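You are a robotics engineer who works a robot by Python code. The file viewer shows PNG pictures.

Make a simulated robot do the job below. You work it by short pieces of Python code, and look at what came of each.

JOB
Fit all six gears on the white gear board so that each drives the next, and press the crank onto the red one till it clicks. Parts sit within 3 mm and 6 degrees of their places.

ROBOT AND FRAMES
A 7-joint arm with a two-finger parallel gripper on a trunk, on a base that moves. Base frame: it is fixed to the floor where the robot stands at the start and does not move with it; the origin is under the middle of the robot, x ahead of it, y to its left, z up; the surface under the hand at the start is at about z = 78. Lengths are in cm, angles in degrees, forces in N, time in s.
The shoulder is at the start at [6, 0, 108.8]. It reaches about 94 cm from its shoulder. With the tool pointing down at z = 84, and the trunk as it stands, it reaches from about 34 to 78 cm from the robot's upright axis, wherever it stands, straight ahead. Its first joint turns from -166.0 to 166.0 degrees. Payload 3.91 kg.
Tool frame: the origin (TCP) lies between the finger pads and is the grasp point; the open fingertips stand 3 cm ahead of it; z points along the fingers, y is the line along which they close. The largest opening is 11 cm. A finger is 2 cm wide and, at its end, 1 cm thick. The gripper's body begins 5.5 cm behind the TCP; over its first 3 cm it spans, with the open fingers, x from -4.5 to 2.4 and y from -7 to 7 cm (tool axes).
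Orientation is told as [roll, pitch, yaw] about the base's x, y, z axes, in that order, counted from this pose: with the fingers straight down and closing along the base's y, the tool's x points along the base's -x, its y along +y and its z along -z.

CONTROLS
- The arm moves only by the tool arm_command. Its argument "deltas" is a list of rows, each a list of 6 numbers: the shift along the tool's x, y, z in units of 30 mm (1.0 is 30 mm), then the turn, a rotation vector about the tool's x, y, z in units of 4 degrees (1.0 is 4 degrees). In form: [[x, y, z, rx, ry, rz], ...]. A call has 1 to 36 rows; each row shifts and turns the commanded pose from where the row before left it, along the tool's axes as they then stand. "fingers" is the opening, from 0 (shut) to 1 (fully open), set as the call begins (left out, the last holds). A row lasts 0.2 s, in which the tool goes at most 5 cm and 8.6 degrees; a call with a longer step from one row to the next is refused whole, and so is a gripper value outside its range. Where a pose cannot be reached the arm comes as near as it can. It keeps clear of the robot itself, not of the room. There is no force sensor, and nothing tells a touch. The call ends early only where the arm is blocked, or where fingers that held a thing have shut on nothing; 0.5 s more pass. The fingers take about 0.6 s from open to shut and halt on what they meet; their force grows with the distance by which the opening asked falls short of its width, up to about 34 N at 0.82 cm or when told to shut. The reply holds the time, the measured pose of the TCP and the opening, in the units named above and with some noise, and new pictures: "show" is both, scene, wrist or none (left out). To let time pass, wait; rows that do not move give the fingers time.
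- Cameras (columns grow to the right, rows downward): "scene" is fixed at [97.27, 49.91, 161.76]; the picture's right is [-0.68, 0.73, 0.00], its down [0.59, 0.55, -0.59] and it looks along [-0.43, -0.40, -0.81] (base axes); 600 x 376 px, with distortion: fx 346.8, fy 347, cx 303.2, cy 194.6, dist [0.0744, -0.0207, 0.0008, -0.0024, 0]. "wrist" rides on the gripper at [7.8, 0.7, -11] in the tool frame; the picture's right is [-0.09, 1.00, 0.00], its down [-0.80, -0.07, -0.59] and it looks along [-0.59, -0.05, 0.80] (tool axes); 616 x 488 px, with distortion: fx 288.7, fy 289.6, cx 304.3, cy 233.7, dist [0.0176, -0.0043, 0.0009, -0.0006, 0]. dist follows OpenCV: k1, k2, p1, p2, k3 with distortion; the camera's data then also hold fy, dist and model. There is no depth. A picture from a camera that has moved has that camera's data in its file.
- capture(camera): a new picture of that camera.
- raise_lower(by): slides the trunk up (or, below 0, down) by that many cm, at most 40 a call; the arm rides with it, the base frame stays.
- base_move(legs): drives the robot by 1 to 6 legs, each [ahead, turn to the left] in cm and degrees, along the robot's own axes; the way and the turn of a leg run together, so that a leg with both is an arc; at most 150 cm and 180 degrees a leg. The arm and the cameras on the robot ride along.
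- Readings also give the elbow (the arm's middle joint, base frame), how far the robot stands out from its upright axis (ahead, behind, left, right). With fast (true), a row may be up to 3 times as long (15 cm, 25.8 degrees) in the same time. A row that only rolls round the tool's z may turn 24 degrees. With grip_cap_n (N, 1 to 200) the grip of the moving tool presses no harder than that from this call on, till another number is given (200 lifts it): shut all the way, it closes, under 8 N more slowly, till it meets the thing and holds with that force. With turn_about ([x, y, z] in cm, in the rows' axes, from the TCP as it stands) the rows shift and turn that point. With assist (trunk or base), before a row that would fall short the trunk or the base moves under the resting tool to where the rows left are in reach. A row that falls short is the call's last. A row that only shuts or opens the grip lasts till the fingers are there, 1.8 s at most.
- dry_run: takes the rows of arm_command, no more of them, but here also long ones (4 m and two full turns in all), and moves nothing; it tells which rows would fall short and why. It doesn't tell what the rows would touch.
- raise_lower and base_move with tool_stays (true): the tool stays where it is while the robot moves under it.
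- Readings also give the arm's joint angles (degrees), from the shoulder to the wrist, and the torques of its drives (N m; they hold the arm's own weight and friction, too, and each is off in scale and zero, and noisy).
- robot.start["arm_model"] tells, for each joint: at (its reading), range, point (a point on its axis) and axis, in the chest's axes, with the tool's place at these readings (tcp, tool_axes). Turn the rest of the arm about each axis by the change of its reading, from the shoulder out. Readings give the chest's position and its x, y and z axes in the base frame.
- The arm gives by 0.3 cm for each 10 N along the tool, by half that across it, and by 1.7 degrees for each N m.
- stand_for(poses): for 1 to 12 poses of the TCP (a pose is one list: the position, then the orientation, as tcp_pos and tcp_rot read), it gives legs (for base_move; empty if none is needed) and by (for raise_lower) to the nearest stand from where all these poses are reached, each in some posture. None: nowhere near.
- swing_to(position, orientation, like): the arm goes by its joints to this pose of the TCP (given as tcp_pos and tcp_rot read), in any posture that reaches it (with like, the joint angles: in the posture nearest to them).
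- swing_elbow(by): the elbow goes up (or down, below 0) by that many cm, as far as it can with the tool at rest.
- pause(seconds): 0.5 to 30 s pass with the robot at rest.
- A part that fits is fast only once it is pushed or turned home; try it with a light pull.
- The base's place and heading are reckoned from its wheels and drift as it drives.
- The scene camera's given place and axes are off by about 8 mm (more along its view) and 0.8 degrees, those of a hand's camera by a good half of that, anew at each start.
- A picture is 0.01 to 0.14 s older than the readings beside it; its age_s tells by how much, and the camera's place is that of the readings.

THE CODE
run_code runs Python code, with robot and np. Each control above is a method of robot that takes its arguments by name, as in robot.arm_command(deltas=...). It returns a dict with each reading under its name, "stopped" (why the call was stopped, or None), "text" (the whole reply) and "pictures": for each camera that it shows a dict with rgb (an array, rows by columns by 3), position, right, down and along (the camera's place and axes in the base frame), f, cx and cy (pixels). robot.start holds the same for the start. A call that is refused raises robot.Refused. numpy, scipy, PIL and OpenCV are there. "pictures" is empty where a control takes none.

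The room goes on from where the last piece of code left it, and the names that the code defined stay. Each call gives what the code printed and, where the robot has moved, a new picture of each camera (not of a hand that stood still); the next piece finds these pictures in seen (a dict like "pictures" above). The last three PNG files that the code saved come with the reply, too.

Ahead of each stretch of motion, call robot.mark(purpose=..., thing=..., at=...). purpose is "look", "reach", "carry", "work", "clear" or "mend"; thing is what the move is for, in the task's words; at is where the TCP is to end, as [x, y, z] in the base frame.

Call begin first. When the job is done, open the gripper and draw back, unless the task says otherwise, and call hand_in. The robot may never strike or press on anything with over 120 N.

Request:
begin()

```text
The code runs in /workdir/runs/start0.
time: 0.0
tcp_pos: [40.01, -24.97, 106.84]
tcp_rot: [0.0, -0.1, 0.0]
grip_width: 11.0
joint angles: [31.2, 12.3, -5.7, 114.3, 1.5, 53.5, -37.7]
joint torques: [0.03, -13.26, -0.83, -6.06, 0.14, -0.08, -0.05]
elbow: [15.91, -6.27, 144.9]
trunk travel left (down, up): [-53.3, 7.7]
robot x, y, heading: [-0.0, 0.52, 0.2]
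stands out: [45.8, 25.0, 25.8, 31.9]
chest position: [0.09, -0.05, 108.83]
chest axes: [[1.0, 0.0, 0.0], [0.0, 1.0, 0.0], [0.0, 0.0, 1.0]]
at 0 s; pictures: scene, wrist
```

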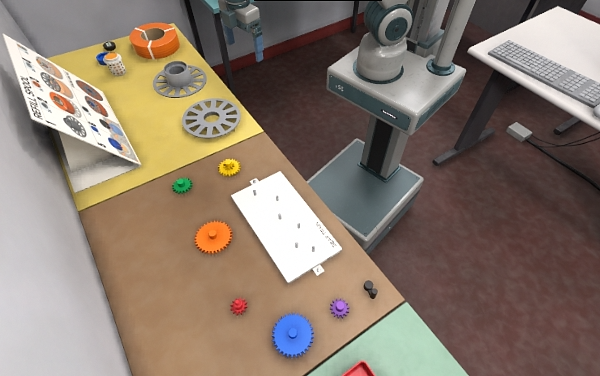

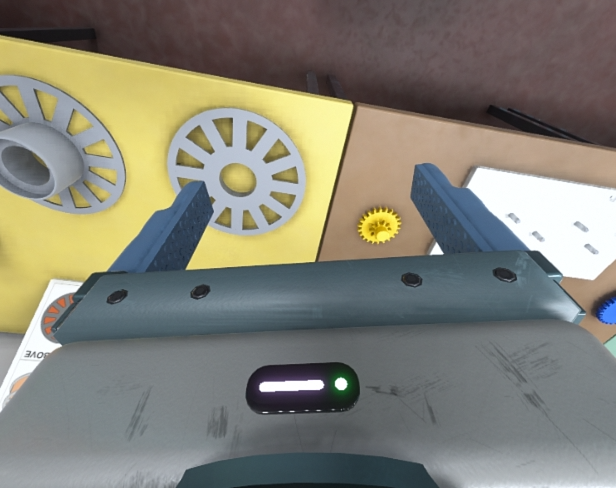

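```python
import cv2, json
from PIL import Image
s=robot.start
for k,v in s.items():
    if k not in('pictures',): print(k, v)
for n,p in s['pictures'].items():
    print(n,{k:(v if k!='rgb' else v.shape) for k,v in p.items()})
def crop(img,x0,y0,x1,y1,sc,name):
    c=cv2.resize(img[y0:y1,x0:x1],None,fx=sc,fy=sc,interpolation=cv2.INTER_CUBIC)
    Image.fromarray(c).save(name)
sc=s['pictures']['scene']['rgb']
crop(sc,160,140,400,376,5,'a.png')
crop(s['pictures']['wrist']['rgb'],340,140,616,340,4,'b.png')
```

```text
stopped None
text time: 0.0
tcp_pos: [40.01, -24.97, 106.84]
tcp_rot: [0.0, -0.1, 0.0]
grip_width: 11.0
joint angles: [31.2, 12.3, -5.7, 114.3, 1.5, 53.5, -37.7]
joint torques: [0.03, -13.26, -0.83, -6.06, 0.14, -0.08, -0.05]
elbow: [15.91, -6.27, 144.9]
trunk travel left (down, up): [-53.3, 7.7]
robot x, y, heading: [-0.0, 0.52, 0.2]
stands out: [45.8, 25.0, 25.8, 31.9]
chest position: [0.09, -0.05, 108.83]
chest axes: [[1.0, 0.0, 0.0], [0.0, 1.0, 0.0], [0.0, 0.0, 1.0]]
time 0.0
tcp_pos [40.01, -24.97, 106.84]
tcp_rot [0.0, -0.1, 0.0]
grip_width 11.0
joint angles [31.2, 12.3, -5.7, 114.3, 1.5, 53.5, -37.7]
joint torques [0.03, -13.26, -0.83, -6.06, 0.14, -0.08, -0.05]
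elbow [15.91, -6.27, 144.9]
trunk travel left (down, up) [-53.3, 7.7]
robot x, y, heading [-0.0, 0.52, 0.2]
stands out [45.8, 25.0, 25.8, 31.9]
chest position [0.09, -0.05, 108.83]
chest axes [[1.0, 0.0, 0.0], [0.0, 1.0, 0.0], [0.0, 0.0, 1.0]]
arm_model {'at': [31.23, 12.26, -5.69, 114.28, 1.5, 53.52, -37.68], 'range': [[-164.0, 164.0], [-84.0, 118.0], [-147.0, 147.0], [2.0, 147.0], [-164.0, 164.0], [-115.0, 115.0], [-172.0, 172.0]], 'point': [[6.0, 0.0, -15.99], [6.0, 0.0, 0.01], [8.07, -1.25, 11.15], [15.85, -6.41, 36.34], [24.81, -13.21, 32.72], [39.96, -24.91, 18.57], [39.96, -24.91, 11.57]], 'axis': [[0.0, 0.0, -1.0], [0.5184, 0.8551, 0.0], [0.1816, -0.1101, 0.9772], [0.5987, 0.8007, -0.021], [0.6364, -0.4915, -0.5945], [0.6112, 0.7915, 0.0], [0.0, 0.0, -1.0]], 'slides': [False, False, False, False, False, False, False], 'tcp': [39.96, -24.91, -1.93], 'tool_axes': [[-1.0, 0.0, 0.0], [0.0, 1.0, 0.0], [0.0, 0.0, -1.0]]}
scene {'position': array([ 97.27,  49.91, 161.76]), 'right': array([-0.6786,  0.7345,  0.    ]), 'down': array([ 0.5921,  0.547 , -0.5918]), 'along': array([-0.4347, -0.4016, -0.8061]), 'f': 346.8, 'cx': 303.2, 'cy': 194.6, 'fy': 347.0, 'dist': array([ 0.0744, -0.0207,  0.0008, -0.0024,  0.    ]), 'model': 'radial', 'age_s': 0.087, 'rgb': (376, 600, 3)}
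wrist {'position': array([ 32.27, -24.13, 117.82]), 'right': array([8.840e-02, 9.961e-01, 9.000e-04]), 'down': array([ 0.8007, -0.0716,  0.5946]), 'along': array([ 0.5924, -0.0519, -0.8039]), 'f': 288.7, 'cx': 304.3, 'cy': 233.7, 'fy': 289.6, 'dist': array([ 0.0176, -0.0043,  0.0009, -0.0006,  0.    ]), 'model': 'radial', 'age_s': 0.074, 'rgb': (488, 616, 3)}
at 0 s; pictures: a.png, b.png
```

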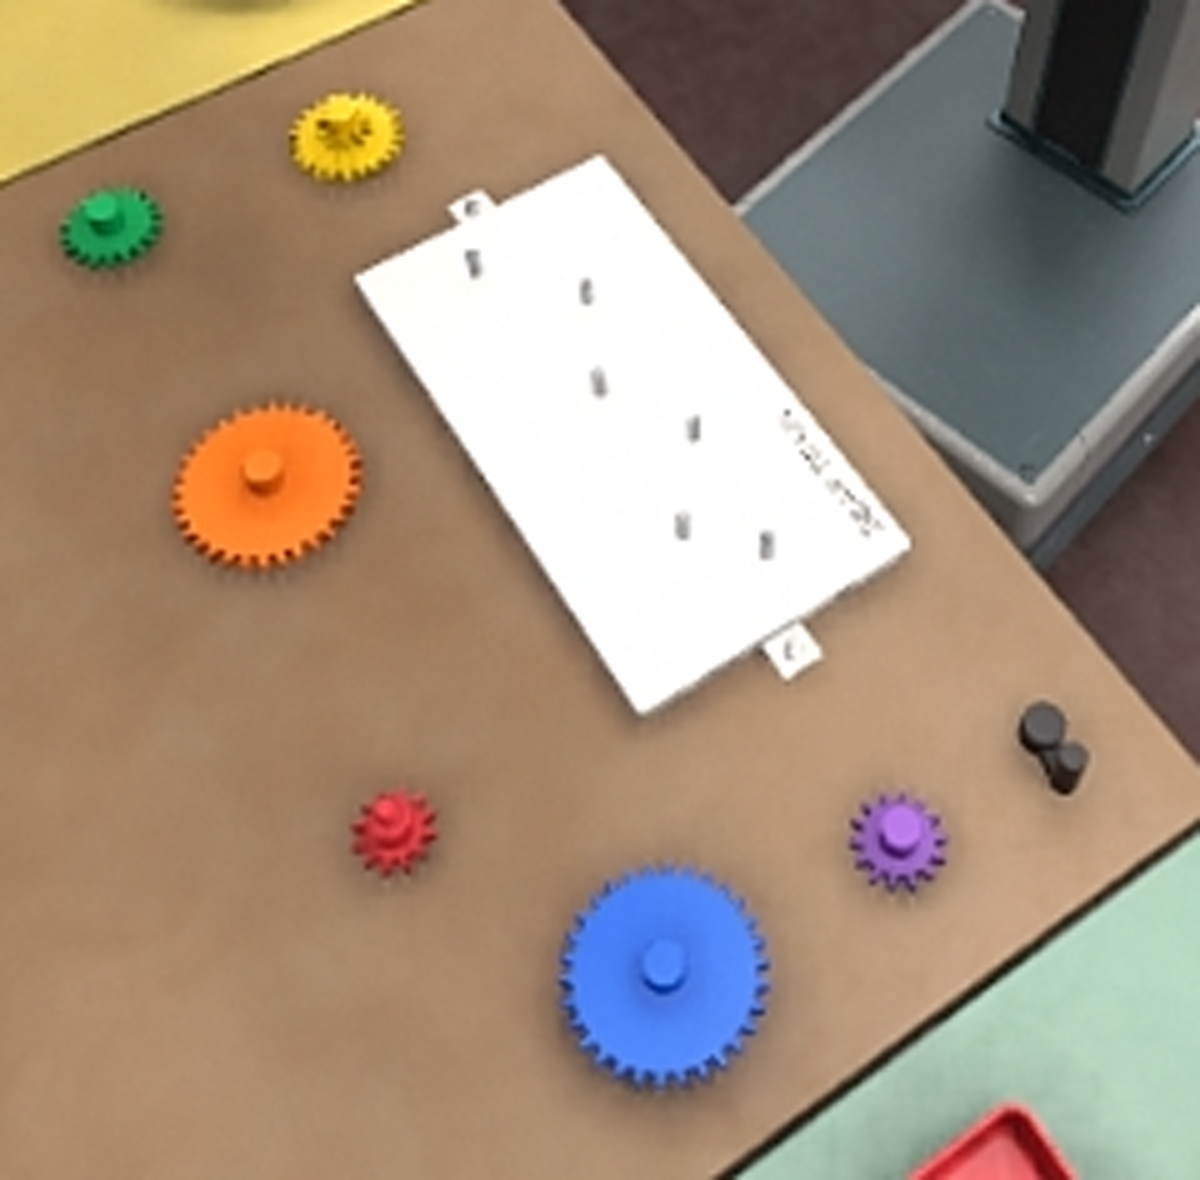

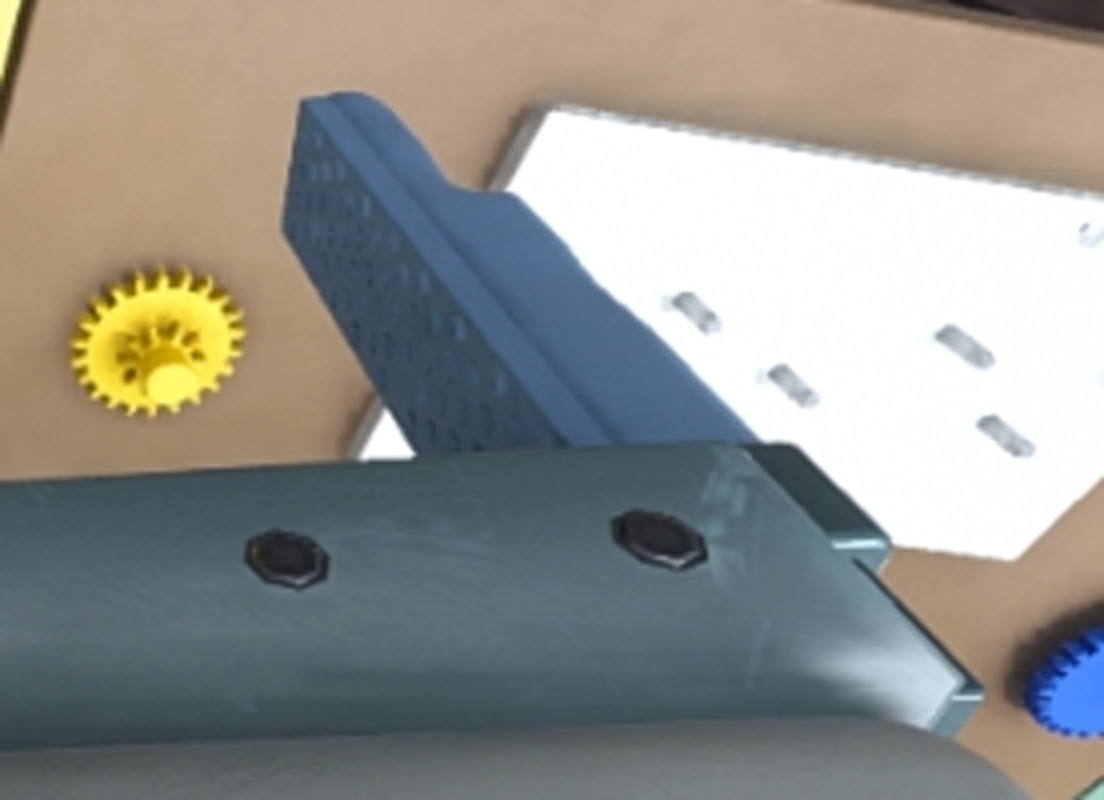

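```python
def avg(cam,n=12):
    ps=[robot.capture(camera=cam)['pictures'][cam] for _ in range(n)]
    p=dict(ps[-1]); p['rgbf']=np.mean([q['rgb'].astype(float) for q in ps],0); p['rgb']=np.clip(p['rgbf']+.5,0,255).astype(np.uint8)
    for k in('position','right','down','along'): p[k]=np.mean([q[k] for q in ps],0)
    return p
def Kof(p): return np.array([[p['f'],0,p['cx']],[0,p['fy'],p['cy']],[0,0,1.]])
def Rof(p): return np.array([p['right'],p['down'],p['along']]).T
def ray(p,uv):
    u=cv2.undistortPoints(np.array(uv,float).reshape(-1,1,2),Kof(p),np.array(p['dist'])).reshape(-1,2)
    d=np.c_[u,np.ones(len(u))]@Rof(p).T
    return d/np.linalg.norm(d,axis=1,keepdims=True)
def onz(p,uv,z):
    d=ray(p,uv); t=(z-p['position'][2])/d[:,2]
    return (p['position']+d*t[:,None]).squeeze()
def proj(p,X):
    X=np.array(X,float).reshape(-1,3); c=(X-p['position'])@Rof(p)
    return cv2.projectPoints(c,np.zeros(3),np.zeros(3),Kof(p),np.array(p['dist']))[0].reshape(-1,2).squeeze()
def ortho(p,x0,x1,y0,y1,z,ppc,interp=cv2.INTER_CUBIC):
    # rows: x decreasing downward (x1 on top); columns: y decreasing to the right
    xs=x1-np.arange(int((x1-x0)*ppc))/ppc; ys=y1-np.arange(int((y1-y0)*ppc))/ppc
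    XX,YY=np.meshgrid(xs,ys,indexing='ij')
    c=(np.stack([XX,YY,np.full_like(XX,z)],-1)-p['position'])@Rof(p)
    a=c[...,0]/c[...,2]; b=c[...,1]/c[...,2]; r2=a*a+b*b; k1,k2,p1,p2,k3=p['dist']
    f=1+k1*r2+k2*r2**2
    u=(a*f+2*p1*a*b+p2*(r2+2*a*a))*p['f']+p['cx']; v=(b*f+p1*(r2+2*b*b)+2*p2*a*b)*p['fy']+p['cy']
    return cv2.remap(p['rgb'],u.astype(np.float32),v.astype(np.float32),interp)
S0=avg('scene',16); W0=avg('wrist',10)
print(robot.capture(camera='scene')['text'])
def crops(img,boxes,sc,name,cols=3):
    t=[cv2.resize(img[y-h:y+h,x-h:x+h],(sc,sc),interpolation=cv2.INTER_LANCZOS4) for x,y,h in boxes]
    while len(t)%cols: t.append(np.zeros_like(t[0]))
    Image.fromarray(np.vstack([np.hstack(t[i:i+cols]) for i in range(0,len(t),cols)])).save(name)
crops(S0['rgb'],[(229,167,16),(182,185,16),(213,237,25),(239,306,16),(293,335,26),(340,308,16),(370,289,16),(254,187,16),(326,236,20)],400,'a.png')
Image.fromarray(ortho(S0,25,85,-25,45,79,16)).save('b.png')
pegs_px=np.array([(475,276),(587,302),(600,395),(693,440),(683,538),(765,557)])/5+[160-.4,140-.4]
P=onz(S0,pegs_px,79); print(P); 
print(np.round(np.linalg.norm(P[:,None]-P[None],axis=2),2))
for n,uv in dict(y=(229,167),g=(182,185),o=(213,237),r=(239,306),b=(293,335),p=(340,308),c=(370,289)).items(): print(n,onz(S0,uv,79))
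```

```text
taken
[[62.4284494  -1.81029944 79.        ]
 [59.27715114  4.38019906 79.        ]
 [63.29688202  9.48426101 79.        ]
 [61.88605166 15.34100544 79.        ]
 [66.63641309 19.08171709 79.        ]
 [64.51014592 23.03081253 79.        ]]
[[ 0.    6.95 11.33 17.16 21.31 24.93]
 [ 6.95  0.    6.5  11.27 16.44 19.37]
 [11.33  6.5   0.    6.02 10.16 13.6 ]
 [17.16 11.27  6.02  0.    6.05  8.13]
 [21.31 16.44 10.16  6.05  0.    4.49]
 [24.93 19.37 13.6   8.13  4.49  0.  ]]
y [ 60.51653975 -15.63061149  79.        ]
g [ 74.59374393 -20.346581    79.        ]
o [79.56156941  0.43506007 79.        ]
r [87.05338218 19.75060381 79.        ]
b [83.09058421 33.71069217 79.        ]
p [71.18897945 37.72805775 79.        ]
c [62.5859587  40.20143902 79.        ]
at 0 s; pictures: a.png, b.png
```

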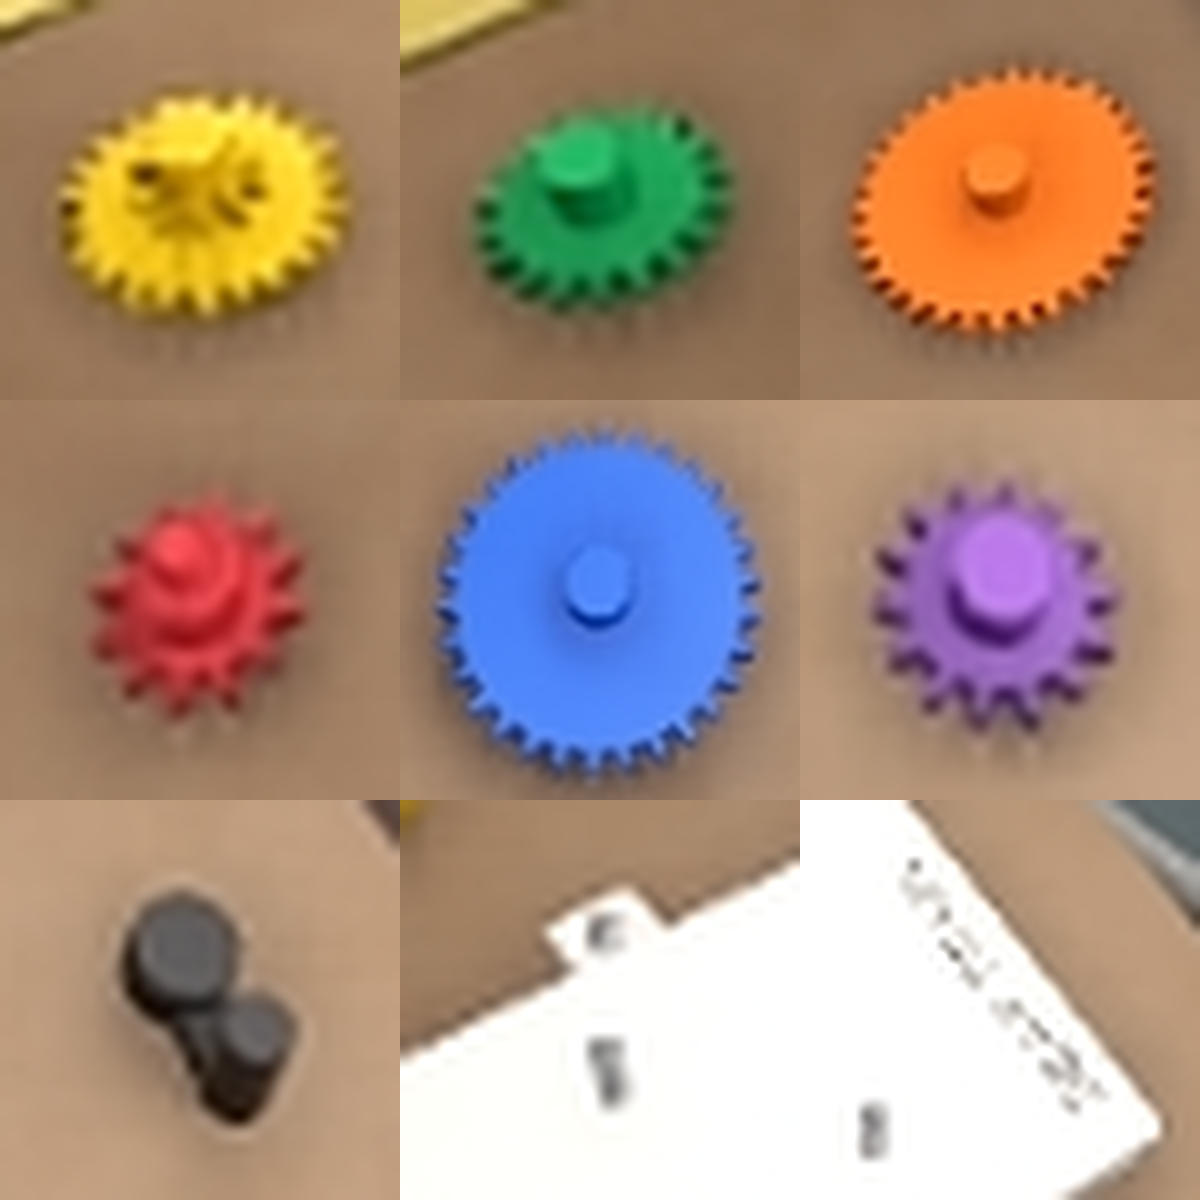

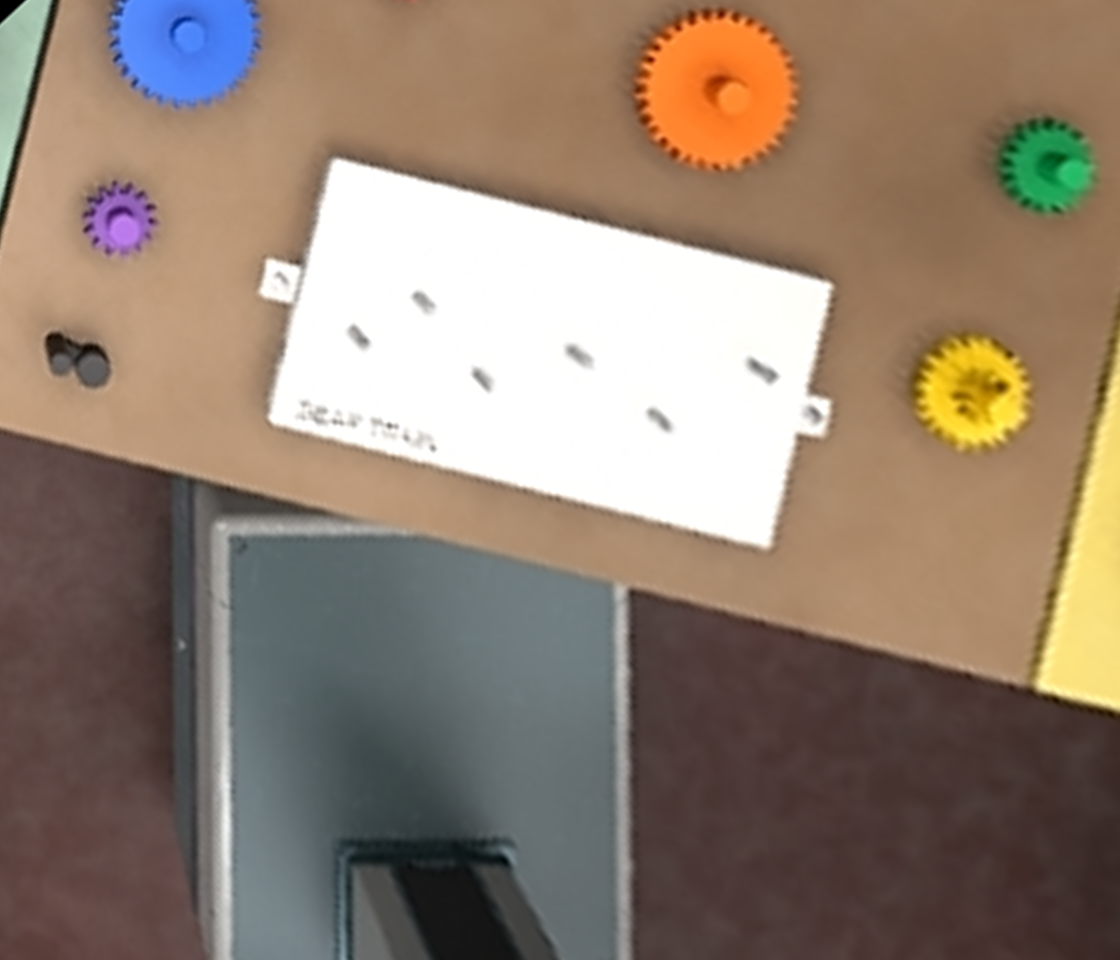

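```python
print('feet',onz(W0,[(490,108),(600,142),(310,75),(335,78),(95,35)],2))
print('feet z40',onz(W0,[(490,108),(600,142),(310,75),(335,78),(95,35)],40))
print('chest',onz(S0,[(328,68),(412,113),(466,70)],92.8))
for z in(20,25,30,35):print('base',z,onz(S0,[(357,139),(423,178),(363,240),(307,182)],z).round(1).tolist())
print('edge',onz(S0,[(264,132),(406,301)],78), onz(W0,[(355,103),(615,147)],78))
print('yellow W',onz(W0,(379.5,225),79))
crop(S0['rgb'],280,0,520,300,4,'a.png')
w=np.clip((W0['rgbf']/255)**.6*255,0,255).astype(np.uint8); crop(w,0,0,616,260,2,'c.png')
G0=dict(y=(60.5,-15.7),g=(74.6,-20.4),o=(79.4,0.2),r=(87.05,19.75),b=(83.1,33.5),p=(71.3,37.5))
t=[ortho(S0,x-6,x+6.001,y-6,y+6.001,79,34) for x,y in G0.values()]
Image.fromarray(np.vstack([np.hstack(t[:3]),np.hstack(t[3:])])).save('b.png')
poses=[[x,y,83,0,0,0] for x,y in G0.values()]+[[62.6,40.2,83,0,0,0],[59.3,4.4,83,0,0,0],[87,19.7,92,0,0,0],[83,33.7,92,0,0,0]]
print(robot.stand_for(poses=poses)['text'])
```

```text
feet [[ 65.43268099  43.11704579   2.        ]
 [ 82.6805103   90.43713537   2.        ]
 [ 48.36585548 -23.41438531   2.        ]
 [ 50.09017262 -14.61911957   2.        ]
 [ 30.92552716 -92.76943761   2.        ]]
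feet z40 [[ 54.55216055  21.05360476  40.        ]
 [ 66.14105778  52.84819439  40.        ]
 [ 43.08488062 -23.64917514  40.        ]
 [ 44.24345737 -17.73959493  40.        ]
 [ 31.3666424  -70.24915934  40.        ]]
chest [[ 16.05418455 -13.82820307  92.8       ]
 [ 16.34242611  18.89247376  92.8       ]
 [-13.07006019  20.40580769  92.8       ]]
base 20 [[-29.1, -24.9, 20.0], [-29.5, 17.9, 20.0], [21.2, 17.2, 20.0], [13.5, -24.8, 20.0]]
base 25 [[-24.7, -22.2, 25.0], [-25.1, 19.1, 25.0], [23.8, 18.3, 25.0], [16.5, -22.1, 25.0]]
base 30 [[-20.2, -19.6, 30.0], [-20.6, 20.2, 30.0], [26.5, 19.5, 30.0], [19.4, -19.5, 30.0]]
base 35 [[-15.8, -17.0, 35.0], [-16.1, 21.3, 35.0], [29.2, 20.7, 35.0], [22.4, -16.9, 35.0]]
edge [[ 41.6290908  -19.83271038  78.        ]
 [ 58.64144647  48.17948435  78.        ]] [[ 41.46401722 -18.37291389  78.        ]
 [ 50.52407704  17.67328432  78.        ]]
yellow W [ 60.21146099 -14.22861362  79.        ]
legs: [[0.0, 33.7], [27.04, 0.0], [0.0, -33.7]]
by: 0.0
at 0 s; pictures: scene, wrist, a.png, c.png, b.png
```

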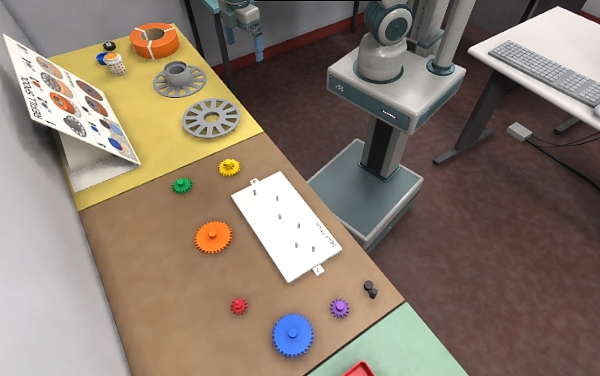

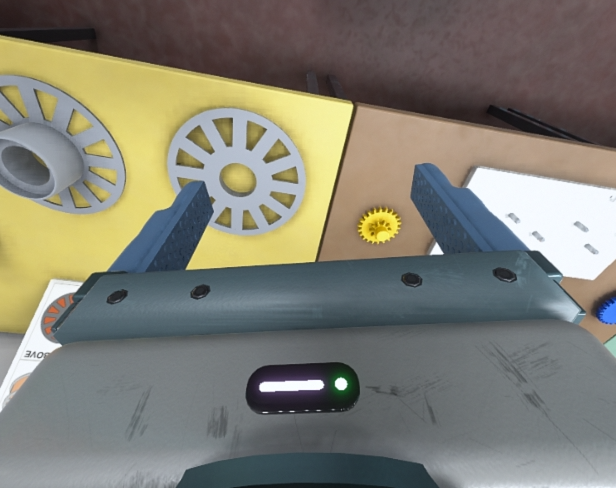

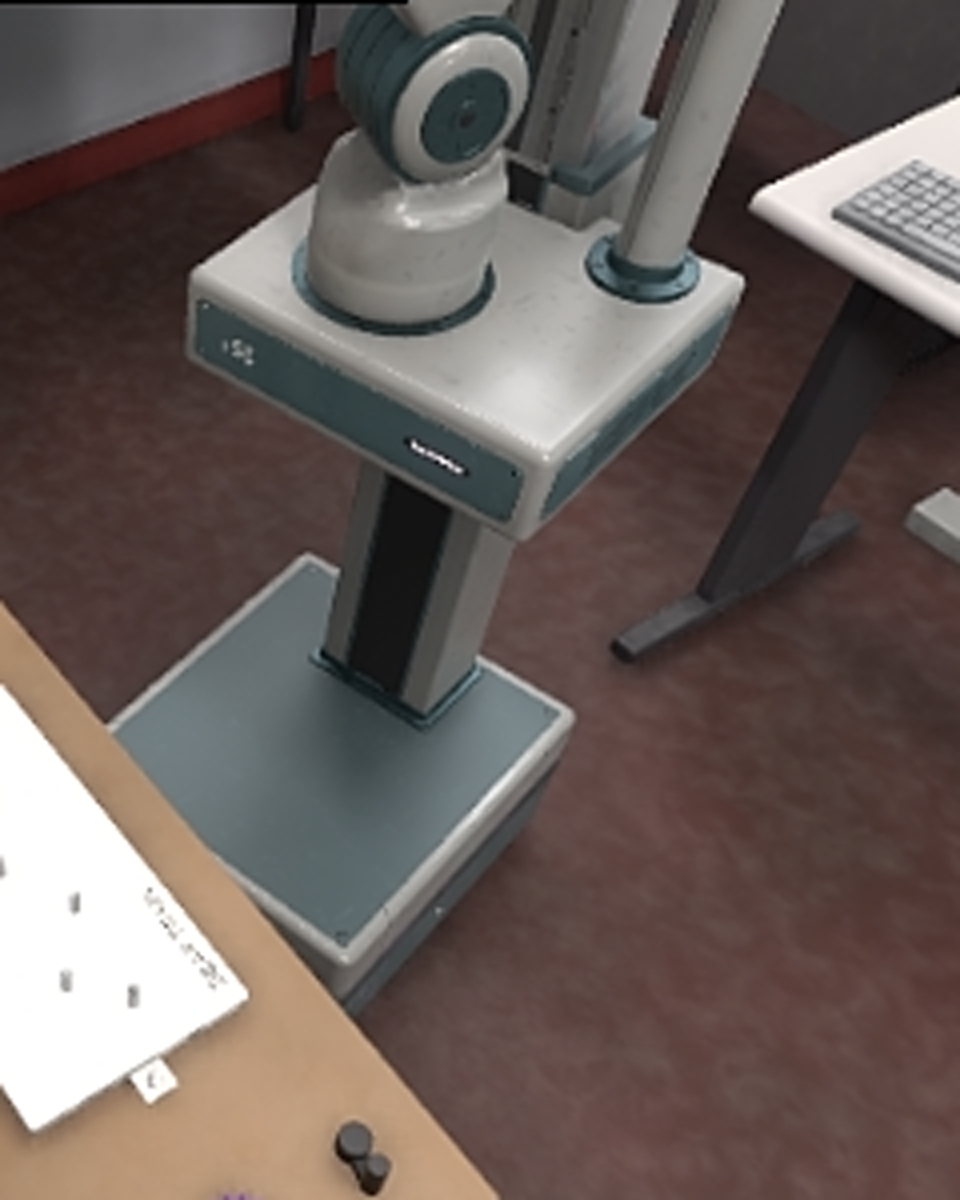

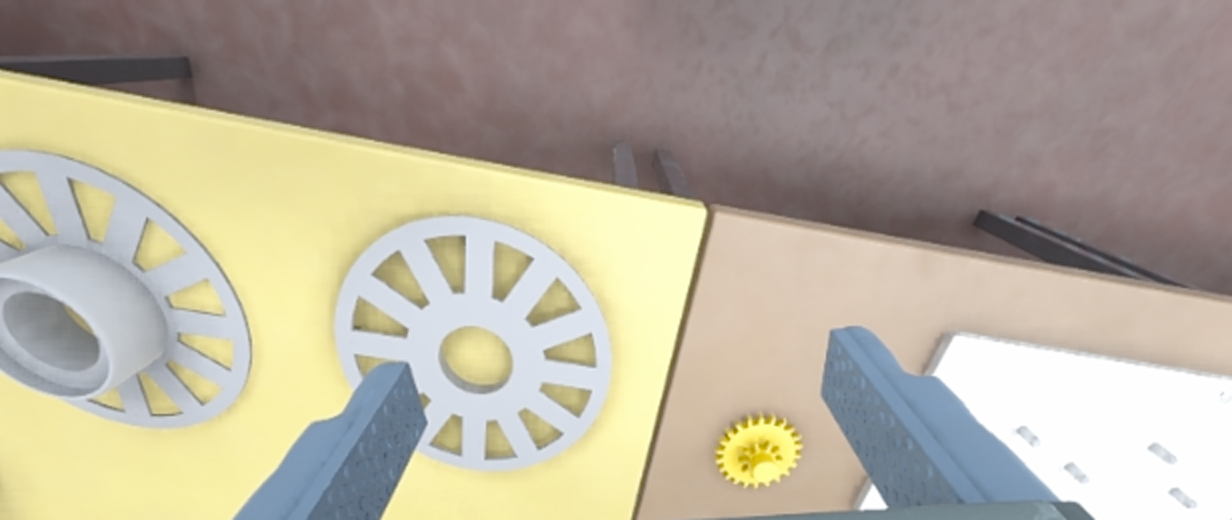

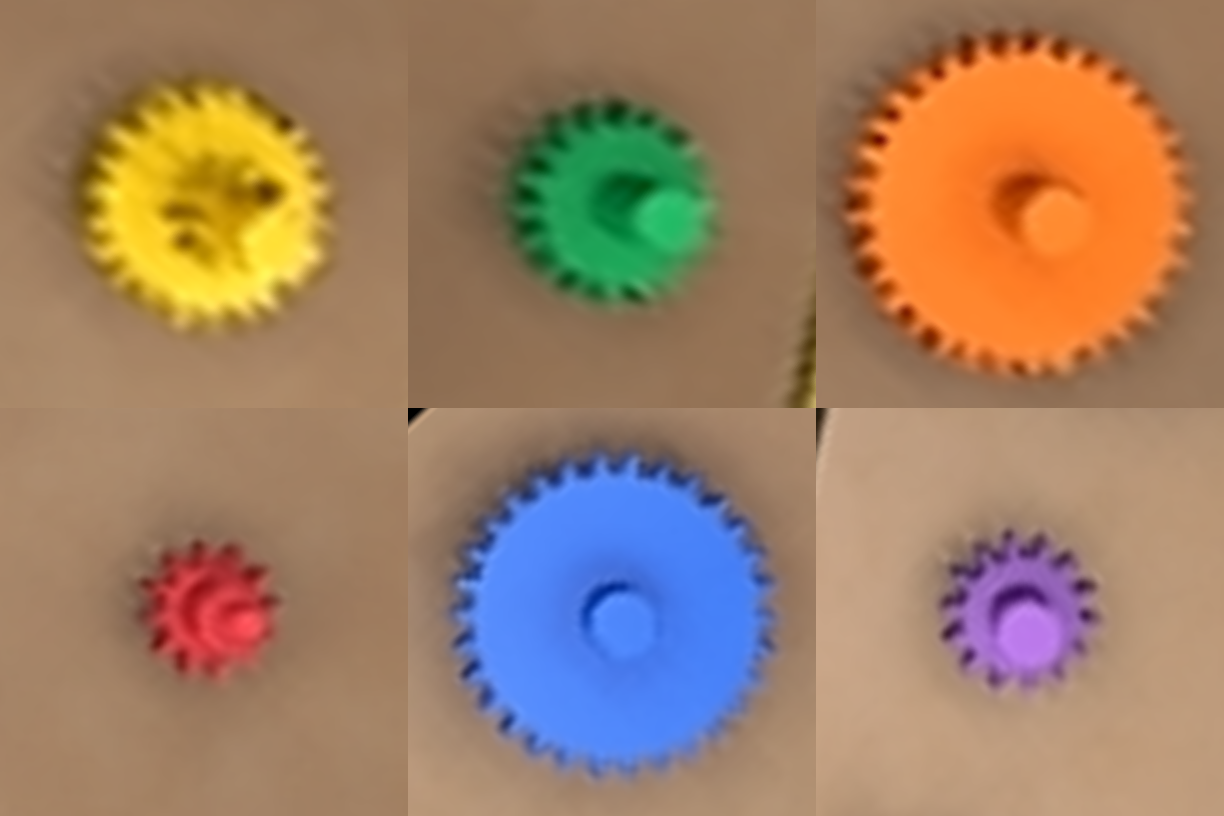

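```python
from scipy.spatial.transform import Rotation as Rot
R0=np.diag([-1.,1,-1])
def Rt(rpy): return Rot.from_euler('xyz',rpy,degrees=True).as_matrix()@R0
robot.mark(purpose='reach',thing='gears and gear board',at=[65.5,1.4,106.8])
r=robot.base_move(legs=[[19,28]]); print(r['text'])
V={}
V[1]=avg('wrist',8)
c=robot.capture(camera='wrist'); print(c.keys())
for i in range(4):
    p=robot.capture(camera='wrist')['pictures']['wrist']; print(p['position'],p['along'],p['right'])
crop(V[1]['rgb'],0,0,616,330,2.5,'a.png')
```

```text
time: 2.2
tcp_pos: [65.12, 0.71, 106.83]
tcp_rot: [0.1, -0.1, 27.6]
grip_width: 11.0
joint angles: [31.2, 12.2, -5.7, 114.3, 1.5, 53.5, -37.7]
joint torques: [-0.26, -13.5, -0.58, -6.0, 0.14, -0.06, -0.04]
elbow: [35.31, 5.67, 145.0]
trunk travel left (down, up): [-53.3, 7.7]
robot x, y, heading: [18.21, 4.28, 27.5]
stands out: [45.8, 25.0, 25.8, 31.9]
chest position: [18.19, 4.42, 108.77]
chest axes: [[0.8872, 0.4614, 0.0001], [-0.4614, 0.8872, 0.0], [-0.0001, 0.0, 1.0]]
dict_keys(['stopped', 'text', 'taken', 'pictures'])
[ 57.91  -2.19 117.78] [ 0.5507  0.2253 -0.8037] [-0.3807  0.9247 -0.0017]
[ 57.91  -2.19 117.78] [ 0.5507  0.2253 -0.8037] [-0.3807  0.9247 -0.0017]
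[ 57.91  -2.19 117.78] [ 0.5507  0.2253 -0.8037] [-0.3807  0.9247 -0.0017]
[ 57.91  -2.19 117.78] [ 0.5507  0.2253 -0.8037] [-0.3807  0.9247 -0.0017]
at 2 s; pictures: scene, wrist, a.png
```

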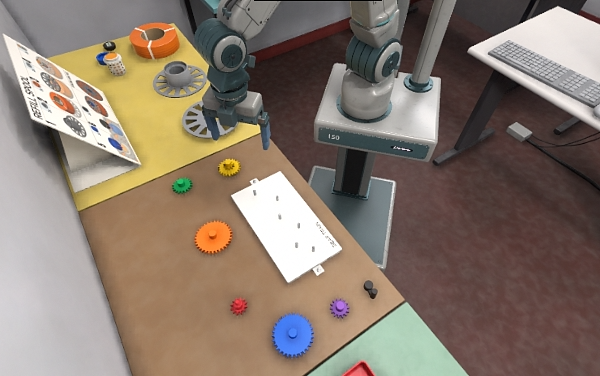

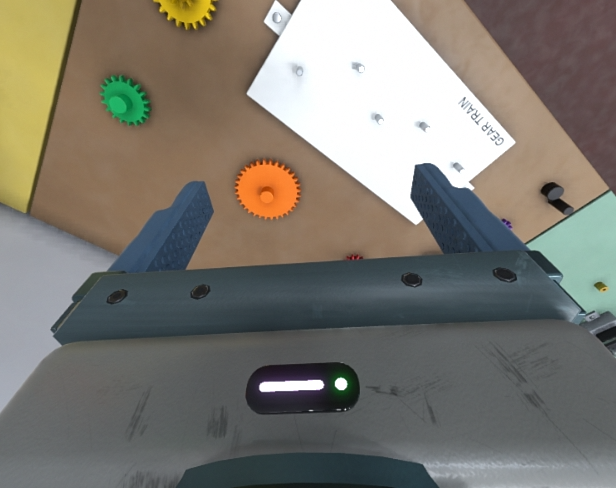

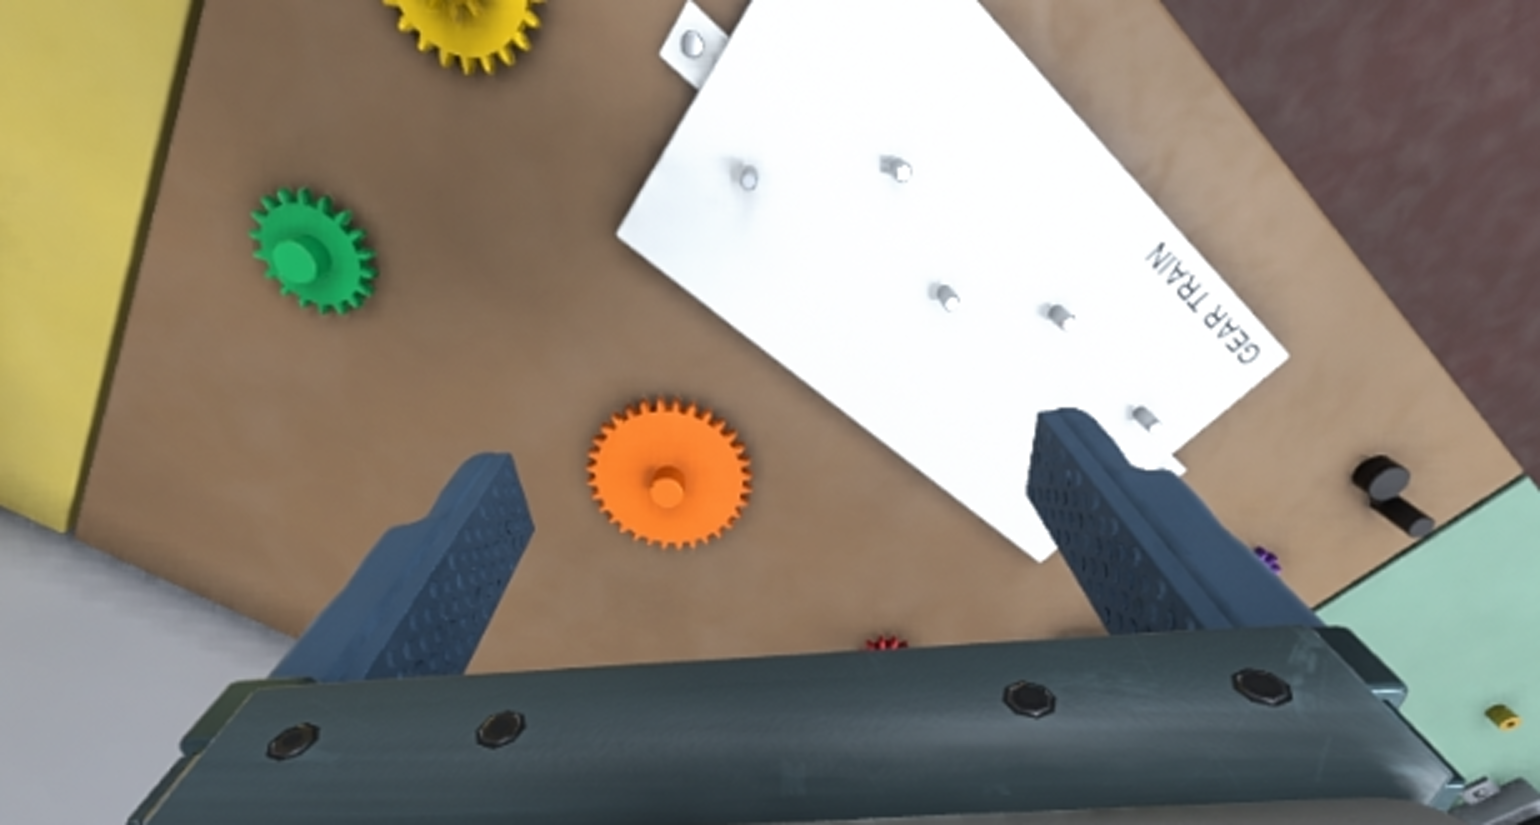

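```python
p=V[1]
pts={'p1':(736,168),'p2':(889,164),'p3':(939,291),'p4':(1052,310),'p6':(1137,411),'cA':(617,234),'cB':(1041,562),'cC':(1289,355),'o':(668,474),'g':(313,252)}
X={k:onz(p,np.array(v)/2.5-.3,79) for k,v in pts.items()}
for k in X: print(k,X[k].round(2))
for a,b in(('p1','p2'),('p2','p3'),('p3','p4'),('p4','p6'),('cA','cB'),('cB','cC')): print(a,b,np.linalg.norm(X[a]-X[b]).round(2))
print('scene corners',onz(S0,np.array([(355,277),(641,714),(910,543),(602,155)])/5+[159.6,139.6],79))
t=[ortho(p,X[k][0]-6,X[k][0]+6.001,X[k][1]-6,X[k][1]+6.001,79,45) for k in 'og']+[ortho(W0,54.2,66.201,-20.2,-8.199,79,45)]
Image.fromarray(np.hstack(t)).save('a.png')
crops(p['rgb'],[(556,198,24),(298,70,16),(358,68,16),(378,118,16),(424,126,16),(457,166,16)],400,'b.png')
```

```text
p1 [62.58 -1.62 79.  ]
p2 [59.72  4.91 79.  ]
p3 [63.71  9.97 79.  ]
p4 [62.31 15.89 79.  ]
p6 [65.09 23.65 79.  ]
cA [67.42 -6.   79.  ]
cB [75.8 24.8 79. ]
cC [59.47 29.03 79.  ]
o [78.98  0.35 79.  ]
g [ 74.01 -19.67  79.  ]
p1 p2 7.13
p2 p3 6.45
p3 p4 6.08
p4 p6 8.24
cA cB 31.92
cB cC 16.87
scene corners [[67.24955304 -6.92473147 79.        ]
 [75.09841793 24.23373617 79.        ]
 [58.67060666 28.13151431 79.        ]
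 [50.73334154 -2.92124264 79.        ]]
at 2 s; pictures: a.png, b.png
```

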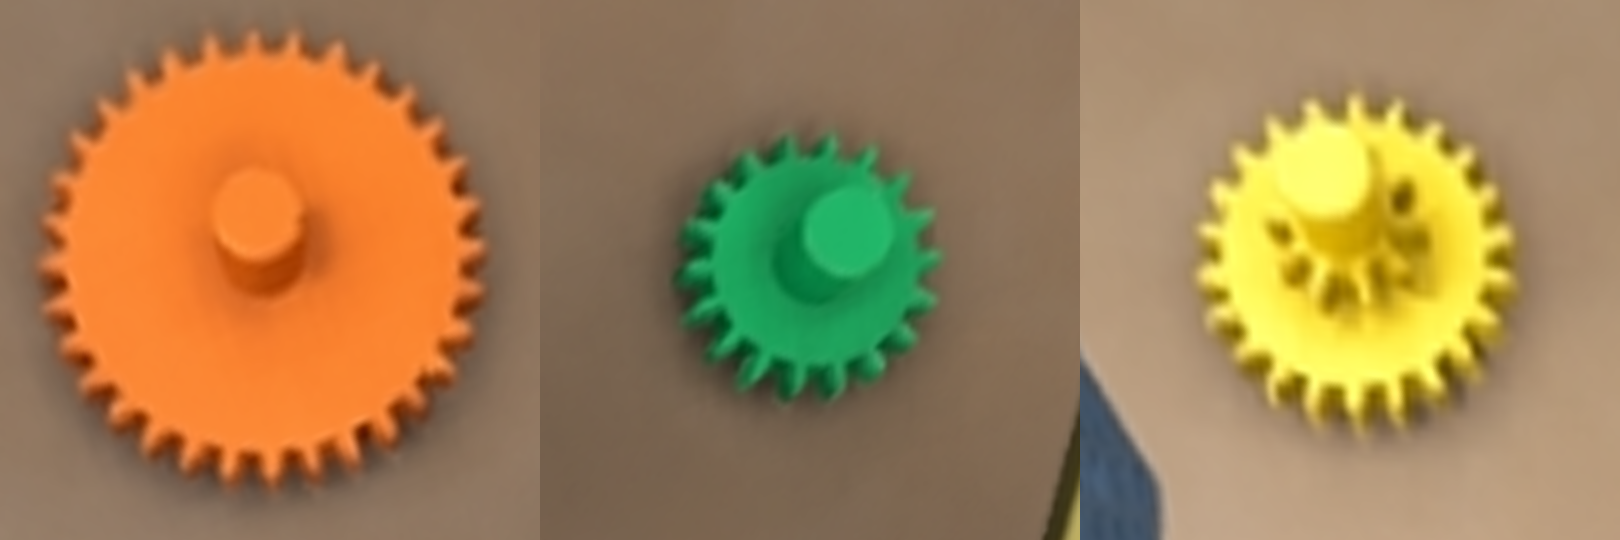

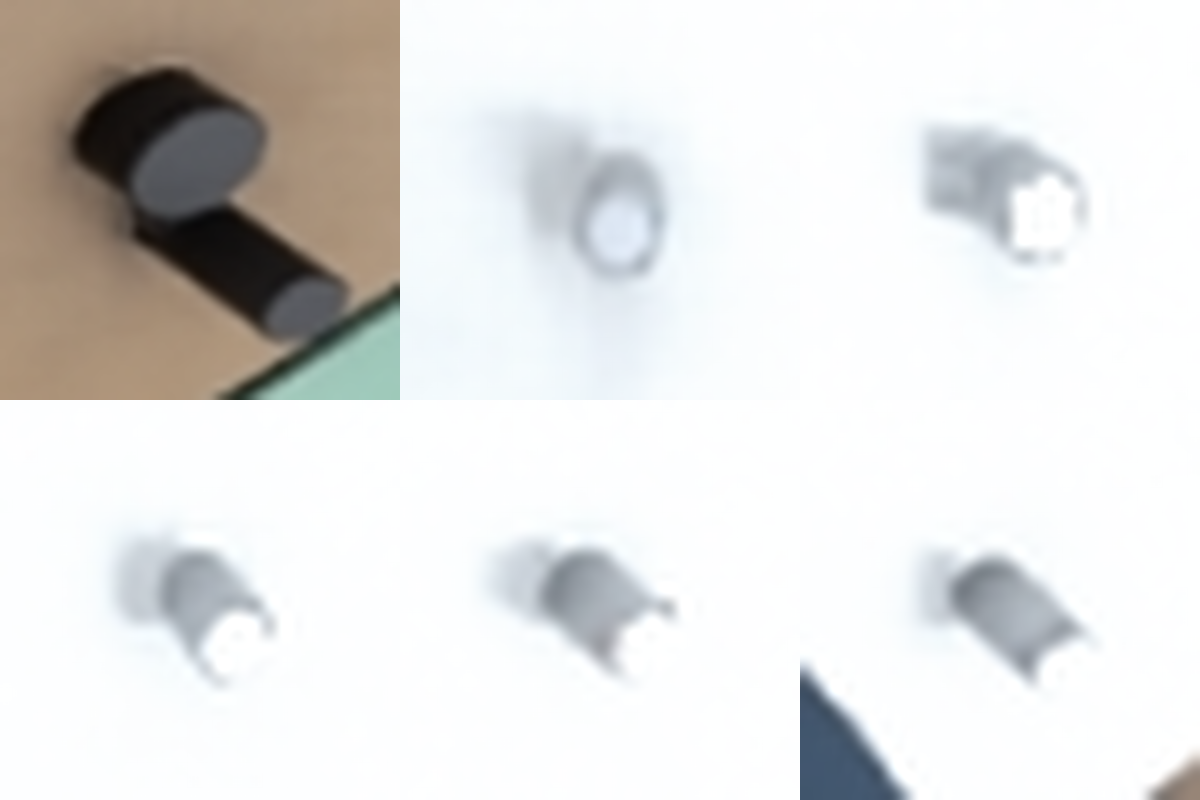

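```python
from scipy.interpolate import CubicSpline
from scipy.spatial.transform import Slerp
cur=dict(p=np.array(r['tcp_pos'],float),R=Rt([0,0,27.55]))
last=r; V[1]['tcp']=np.array(r['tcp_pos']); V[1]['rot']=np.array(r['tcp_rot'])
def rows_from(poses):
    p,R=cur['p'],cur['R']; out=[]
    for q,Q in poses:
        out.append(list(R.T@(q-p)/3)+list(Rot.from_matrix(R.T@Q).as_rotvec(degrees=True)/4)); p,R=q,Q
    return [[float(x) for x in o] for o in out]
def rpy(R): return Rot.from_matrix(R@R0).as_euler('xyz',degrees=True)
def plan(wps,v=4.0,w=7.5,blend=3.0):
    # wps: [x,y,z,yaw] or [x,y,z,roll,pitch,yaw]; rounded corners, eased ends
    W=[np.r_[cur['p'],rpy(cur['R'])]]+[np.array(a,float) if len(a)==6 else np.r_[a[:3],0,0,a[3]].astype(float) for a in wps]
    dense=[W[0]]
    for i in range(1,len(W)):
        if i<len(W)-1:
            a,b,c=W[i-1],W[i],W[i+1]
            la=np.linalg.norm((a-b)[:3])+1e-6; lc=np.linalg.norm((c-b)[:3])+1e-6
            A=b+(a-b)*min(.5,blend/la); C=b+(c-b)*min(.5,blend/lc)
            dense+= [(1-t)**2*A+2*t*(1-t)*b+t*t*C for t in np.linspace(0,1,12)]
        else: dense.append(W[i])
    D=np.array(dense); d=np.diff(D,axis=0)
    cost=np.maximum(np.linalg.norm(d[:,:3],axis=1)/v,np.linalg.norm(d[:,3:],axis=1)/w)+1e-9
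    S=np.r_[0,np.cumsum(cost)]
    n=1
    while True:
        k=np.arange(n); sp=np.minimum(1,np.minimum(k+1,n-k)/2.5)
        if sp.sum()>=S[-1]: break
        n+=1
    ss=np.cumsum(sp)/sp.sum()*S[-1]
    Q=np.array([np.interp(ss,S,D[:,j]) for j in range(6)]).T
    return [(q[:3],Rt(q[3:])) for q in Q]
LOG=[]
def run(poses,fingers=None,quiet=False,**kw):
    global last
    rows=rows_from(poses); assert len(rows)<=36,len(rows)
    if fingers is not None: kw['fingers']=float(fingers)
    r=robot.arm_command(deltas=rows,**kw); last=r
    cur['p'],cur['R']=np.array(poses[-1][0]),np.array(poses[-1][1])
    LOG.append((cur['p'].copy(),rpy(cur['R']),r))
    if not quiet: print('t',r['time'],'cmd',cur['p'].round(2),rpy(cur['R']).round(1),'err',(np.array(r['tcp_pos'])-cur['p']).round(2),'rot',r['tcp_rot'],'grip',r['grip_width'],'tq',r['joint torques'])
    if r['stopped']:
        print('STOPPED',r['text']); cur['p']=np.array(r['tcp_pos'],float); cur['R']=Rt(r['tcp_rot'])
    return r
def go(wps,fingers=None,v=4.0,w=7.5,blend=3.0,**kw): return run(plan(wps,v,w,blend),fingers,**kw)
def view(n=8):
    k=max(V)+1; V[k]=avg('wrist',n); V[k]['tcp']=np.array(last['tcp_pos']); V[k]['rot']=np.array(last['tcp_rot']); V[k]['grip']=last['grip_width']; V[k]['cmd']=np.r_[cur['p'],rpy(cur['R'])]
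    print('view',k); return V[k]
print(robot.dry_run(deltas=rows_from(plan([[63.5,12,90,-10]])))['text'])
robot.mark(purpose='look',thing='pegs of the gear board',at=[63.5,12,90])
r=go([[63.5,12,90,-10]]); print(r['text'])
p=view(); crop(p['rgb'],0,0,616,330,2.5,'a.png')
```

```text
every row is in reach
t 4.1 cmd [63.5 12.  90. ] [  0.   0. -10.] err [-0.06  0.05  0.12] rot [-0.2, 0.2, -10.1] grip 11.0 tq [0.1, -16.56, -1.06, -3.69, 0.14, -0.06, -0.06]
time: 4.1
tcp_pos: [63.44, 12.05, 90.12]
tcp_rot: [-0.2, 0.2, -10.1]
grip_width: 11.0
joint angles: [13.5, 28.7, -8.2, 125.5, 8.5, 26.5, 9.3]
joint torques: [0.1, -16.56, -1.06, -3.69, 0.14, -0.06, -0.06]
elbow: [44.75, 11.72, 140.25]
joints allow a turn about the tool's z of: [210.0, -250.0]
trunk travel left (down, up): [-53.3, 7.7]
robot x, y, heading: [18.22, 4.28, 27.5]
stands out: [49.5, 25.0, 25.8, 25.8]
chest position: [18.2, 4.43, 108.77]
chest axes: [[0.8867, 0.4624, 0.0001], [-0.4624, 0.8867, 0.0], [-0.0001, 0.0, 1.0]]
view 2
at 4 s; pictures: scene, wrist, a.png
```

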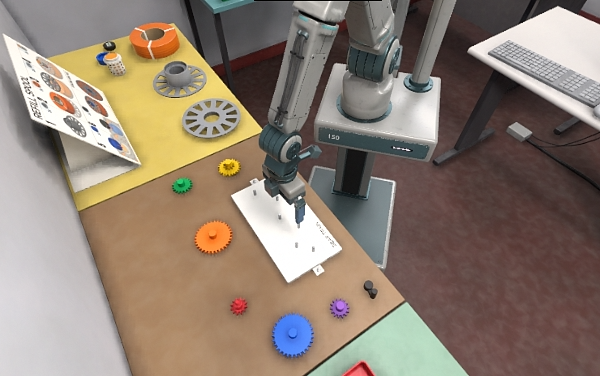

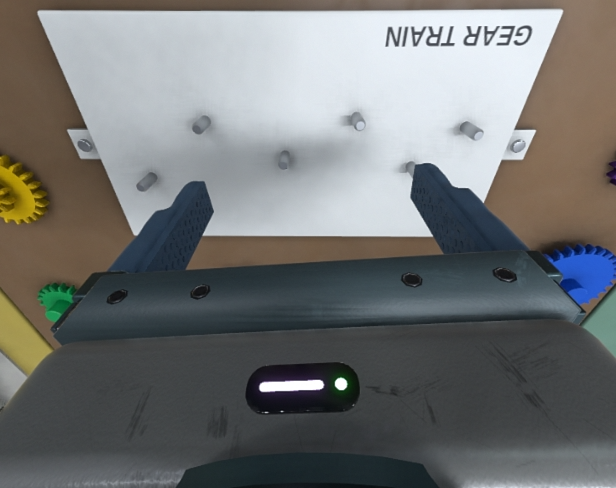

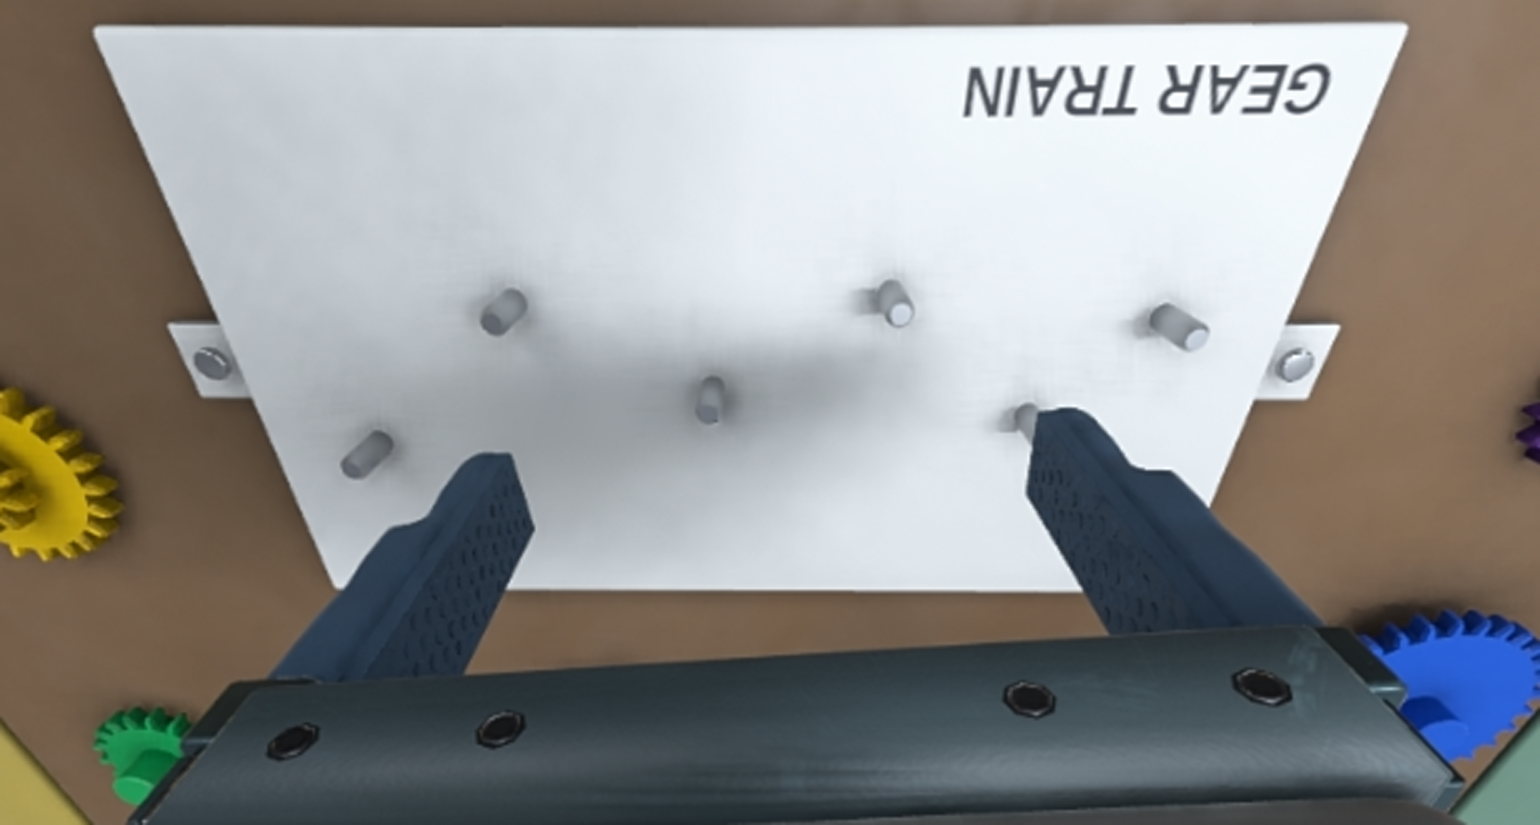

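```python
def zoom(img,boxes,name,sz=400,cols=3,marks=None,step=5,stretch=False,gamma=1):
    T=[]
    for x,y,h in boxes:
        x,y=int(round(x)),int(round(y)); k=sz/(2*h)
        M=np.array([[k,0,sz/2-k*x],[0,k,sz/2-k*y]])
        t=cv2.warpAffine(img.astype(np.float32),M,(sz,sz),flags=cv2.INTER_CUBIC)
        if stretch: lo,hi=np.percentile(t,[.3,99.7]); t=(t-lo)/(hi-lo)*255
        t=np.ascontiguousarray((255*(np.clip(t,0,255)/255)**gamma).astype(np.uint8))
        for u in range(x-h,x+h+1):
            if u%step==0:
                X=int(sz/2+k*(u-x)); cv2.line(t,(X,0),(X,6),(255,0,0),1); cv2.putText(t,str(u),(X-11,17),0,.35,(255,0,0),1)
        for u in range(y-h,y+h+1):
            if u%step==0:
                X=int(sz/2+k*(u-y)); cv2.line(t,(0,X),(6,X),(255,0,0),1); cv2.putText(t,str(u),(8,X+4),0,.35,(255,0,0),1)
        if marks is not None:
            for u,v in np.array(marks).reshape(-1,2):
                if abs(u-x)<h and abs(v-y)<h: cv2.circle(t,(int(round(sz/2+k*(u-x))),int(round(sz/2+k*(v-y)))),1,(0,255,255),-1)
        T.append(t)
    while len(T)%cols: T.append(np.zeros_like(T[0]))
    im=np.vstack([np.hstack(T[i:i+cols]) for i in range(0,len(T),cols)])
    if name: Image.fromarray(im).save(name)
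    return im
zoom(V[2]['rgbf'],[(146,181,16),(201,124,16),(284,160,16),(358,121,16),(412,168,16),(472,130,16)],'a.png',stretch=True)
zoom(V[1]['rgbf'],[(200,196,25),(422,180,25)],'b.png',sz=600,cols=2)
zoom(V[2]['rgbf'],[(25,190,40),(580,270,40)],'c.png',sz=600,cols=2,step=10);
```

```text
at 4 s; pictures: a.png, b.png, c.png
```

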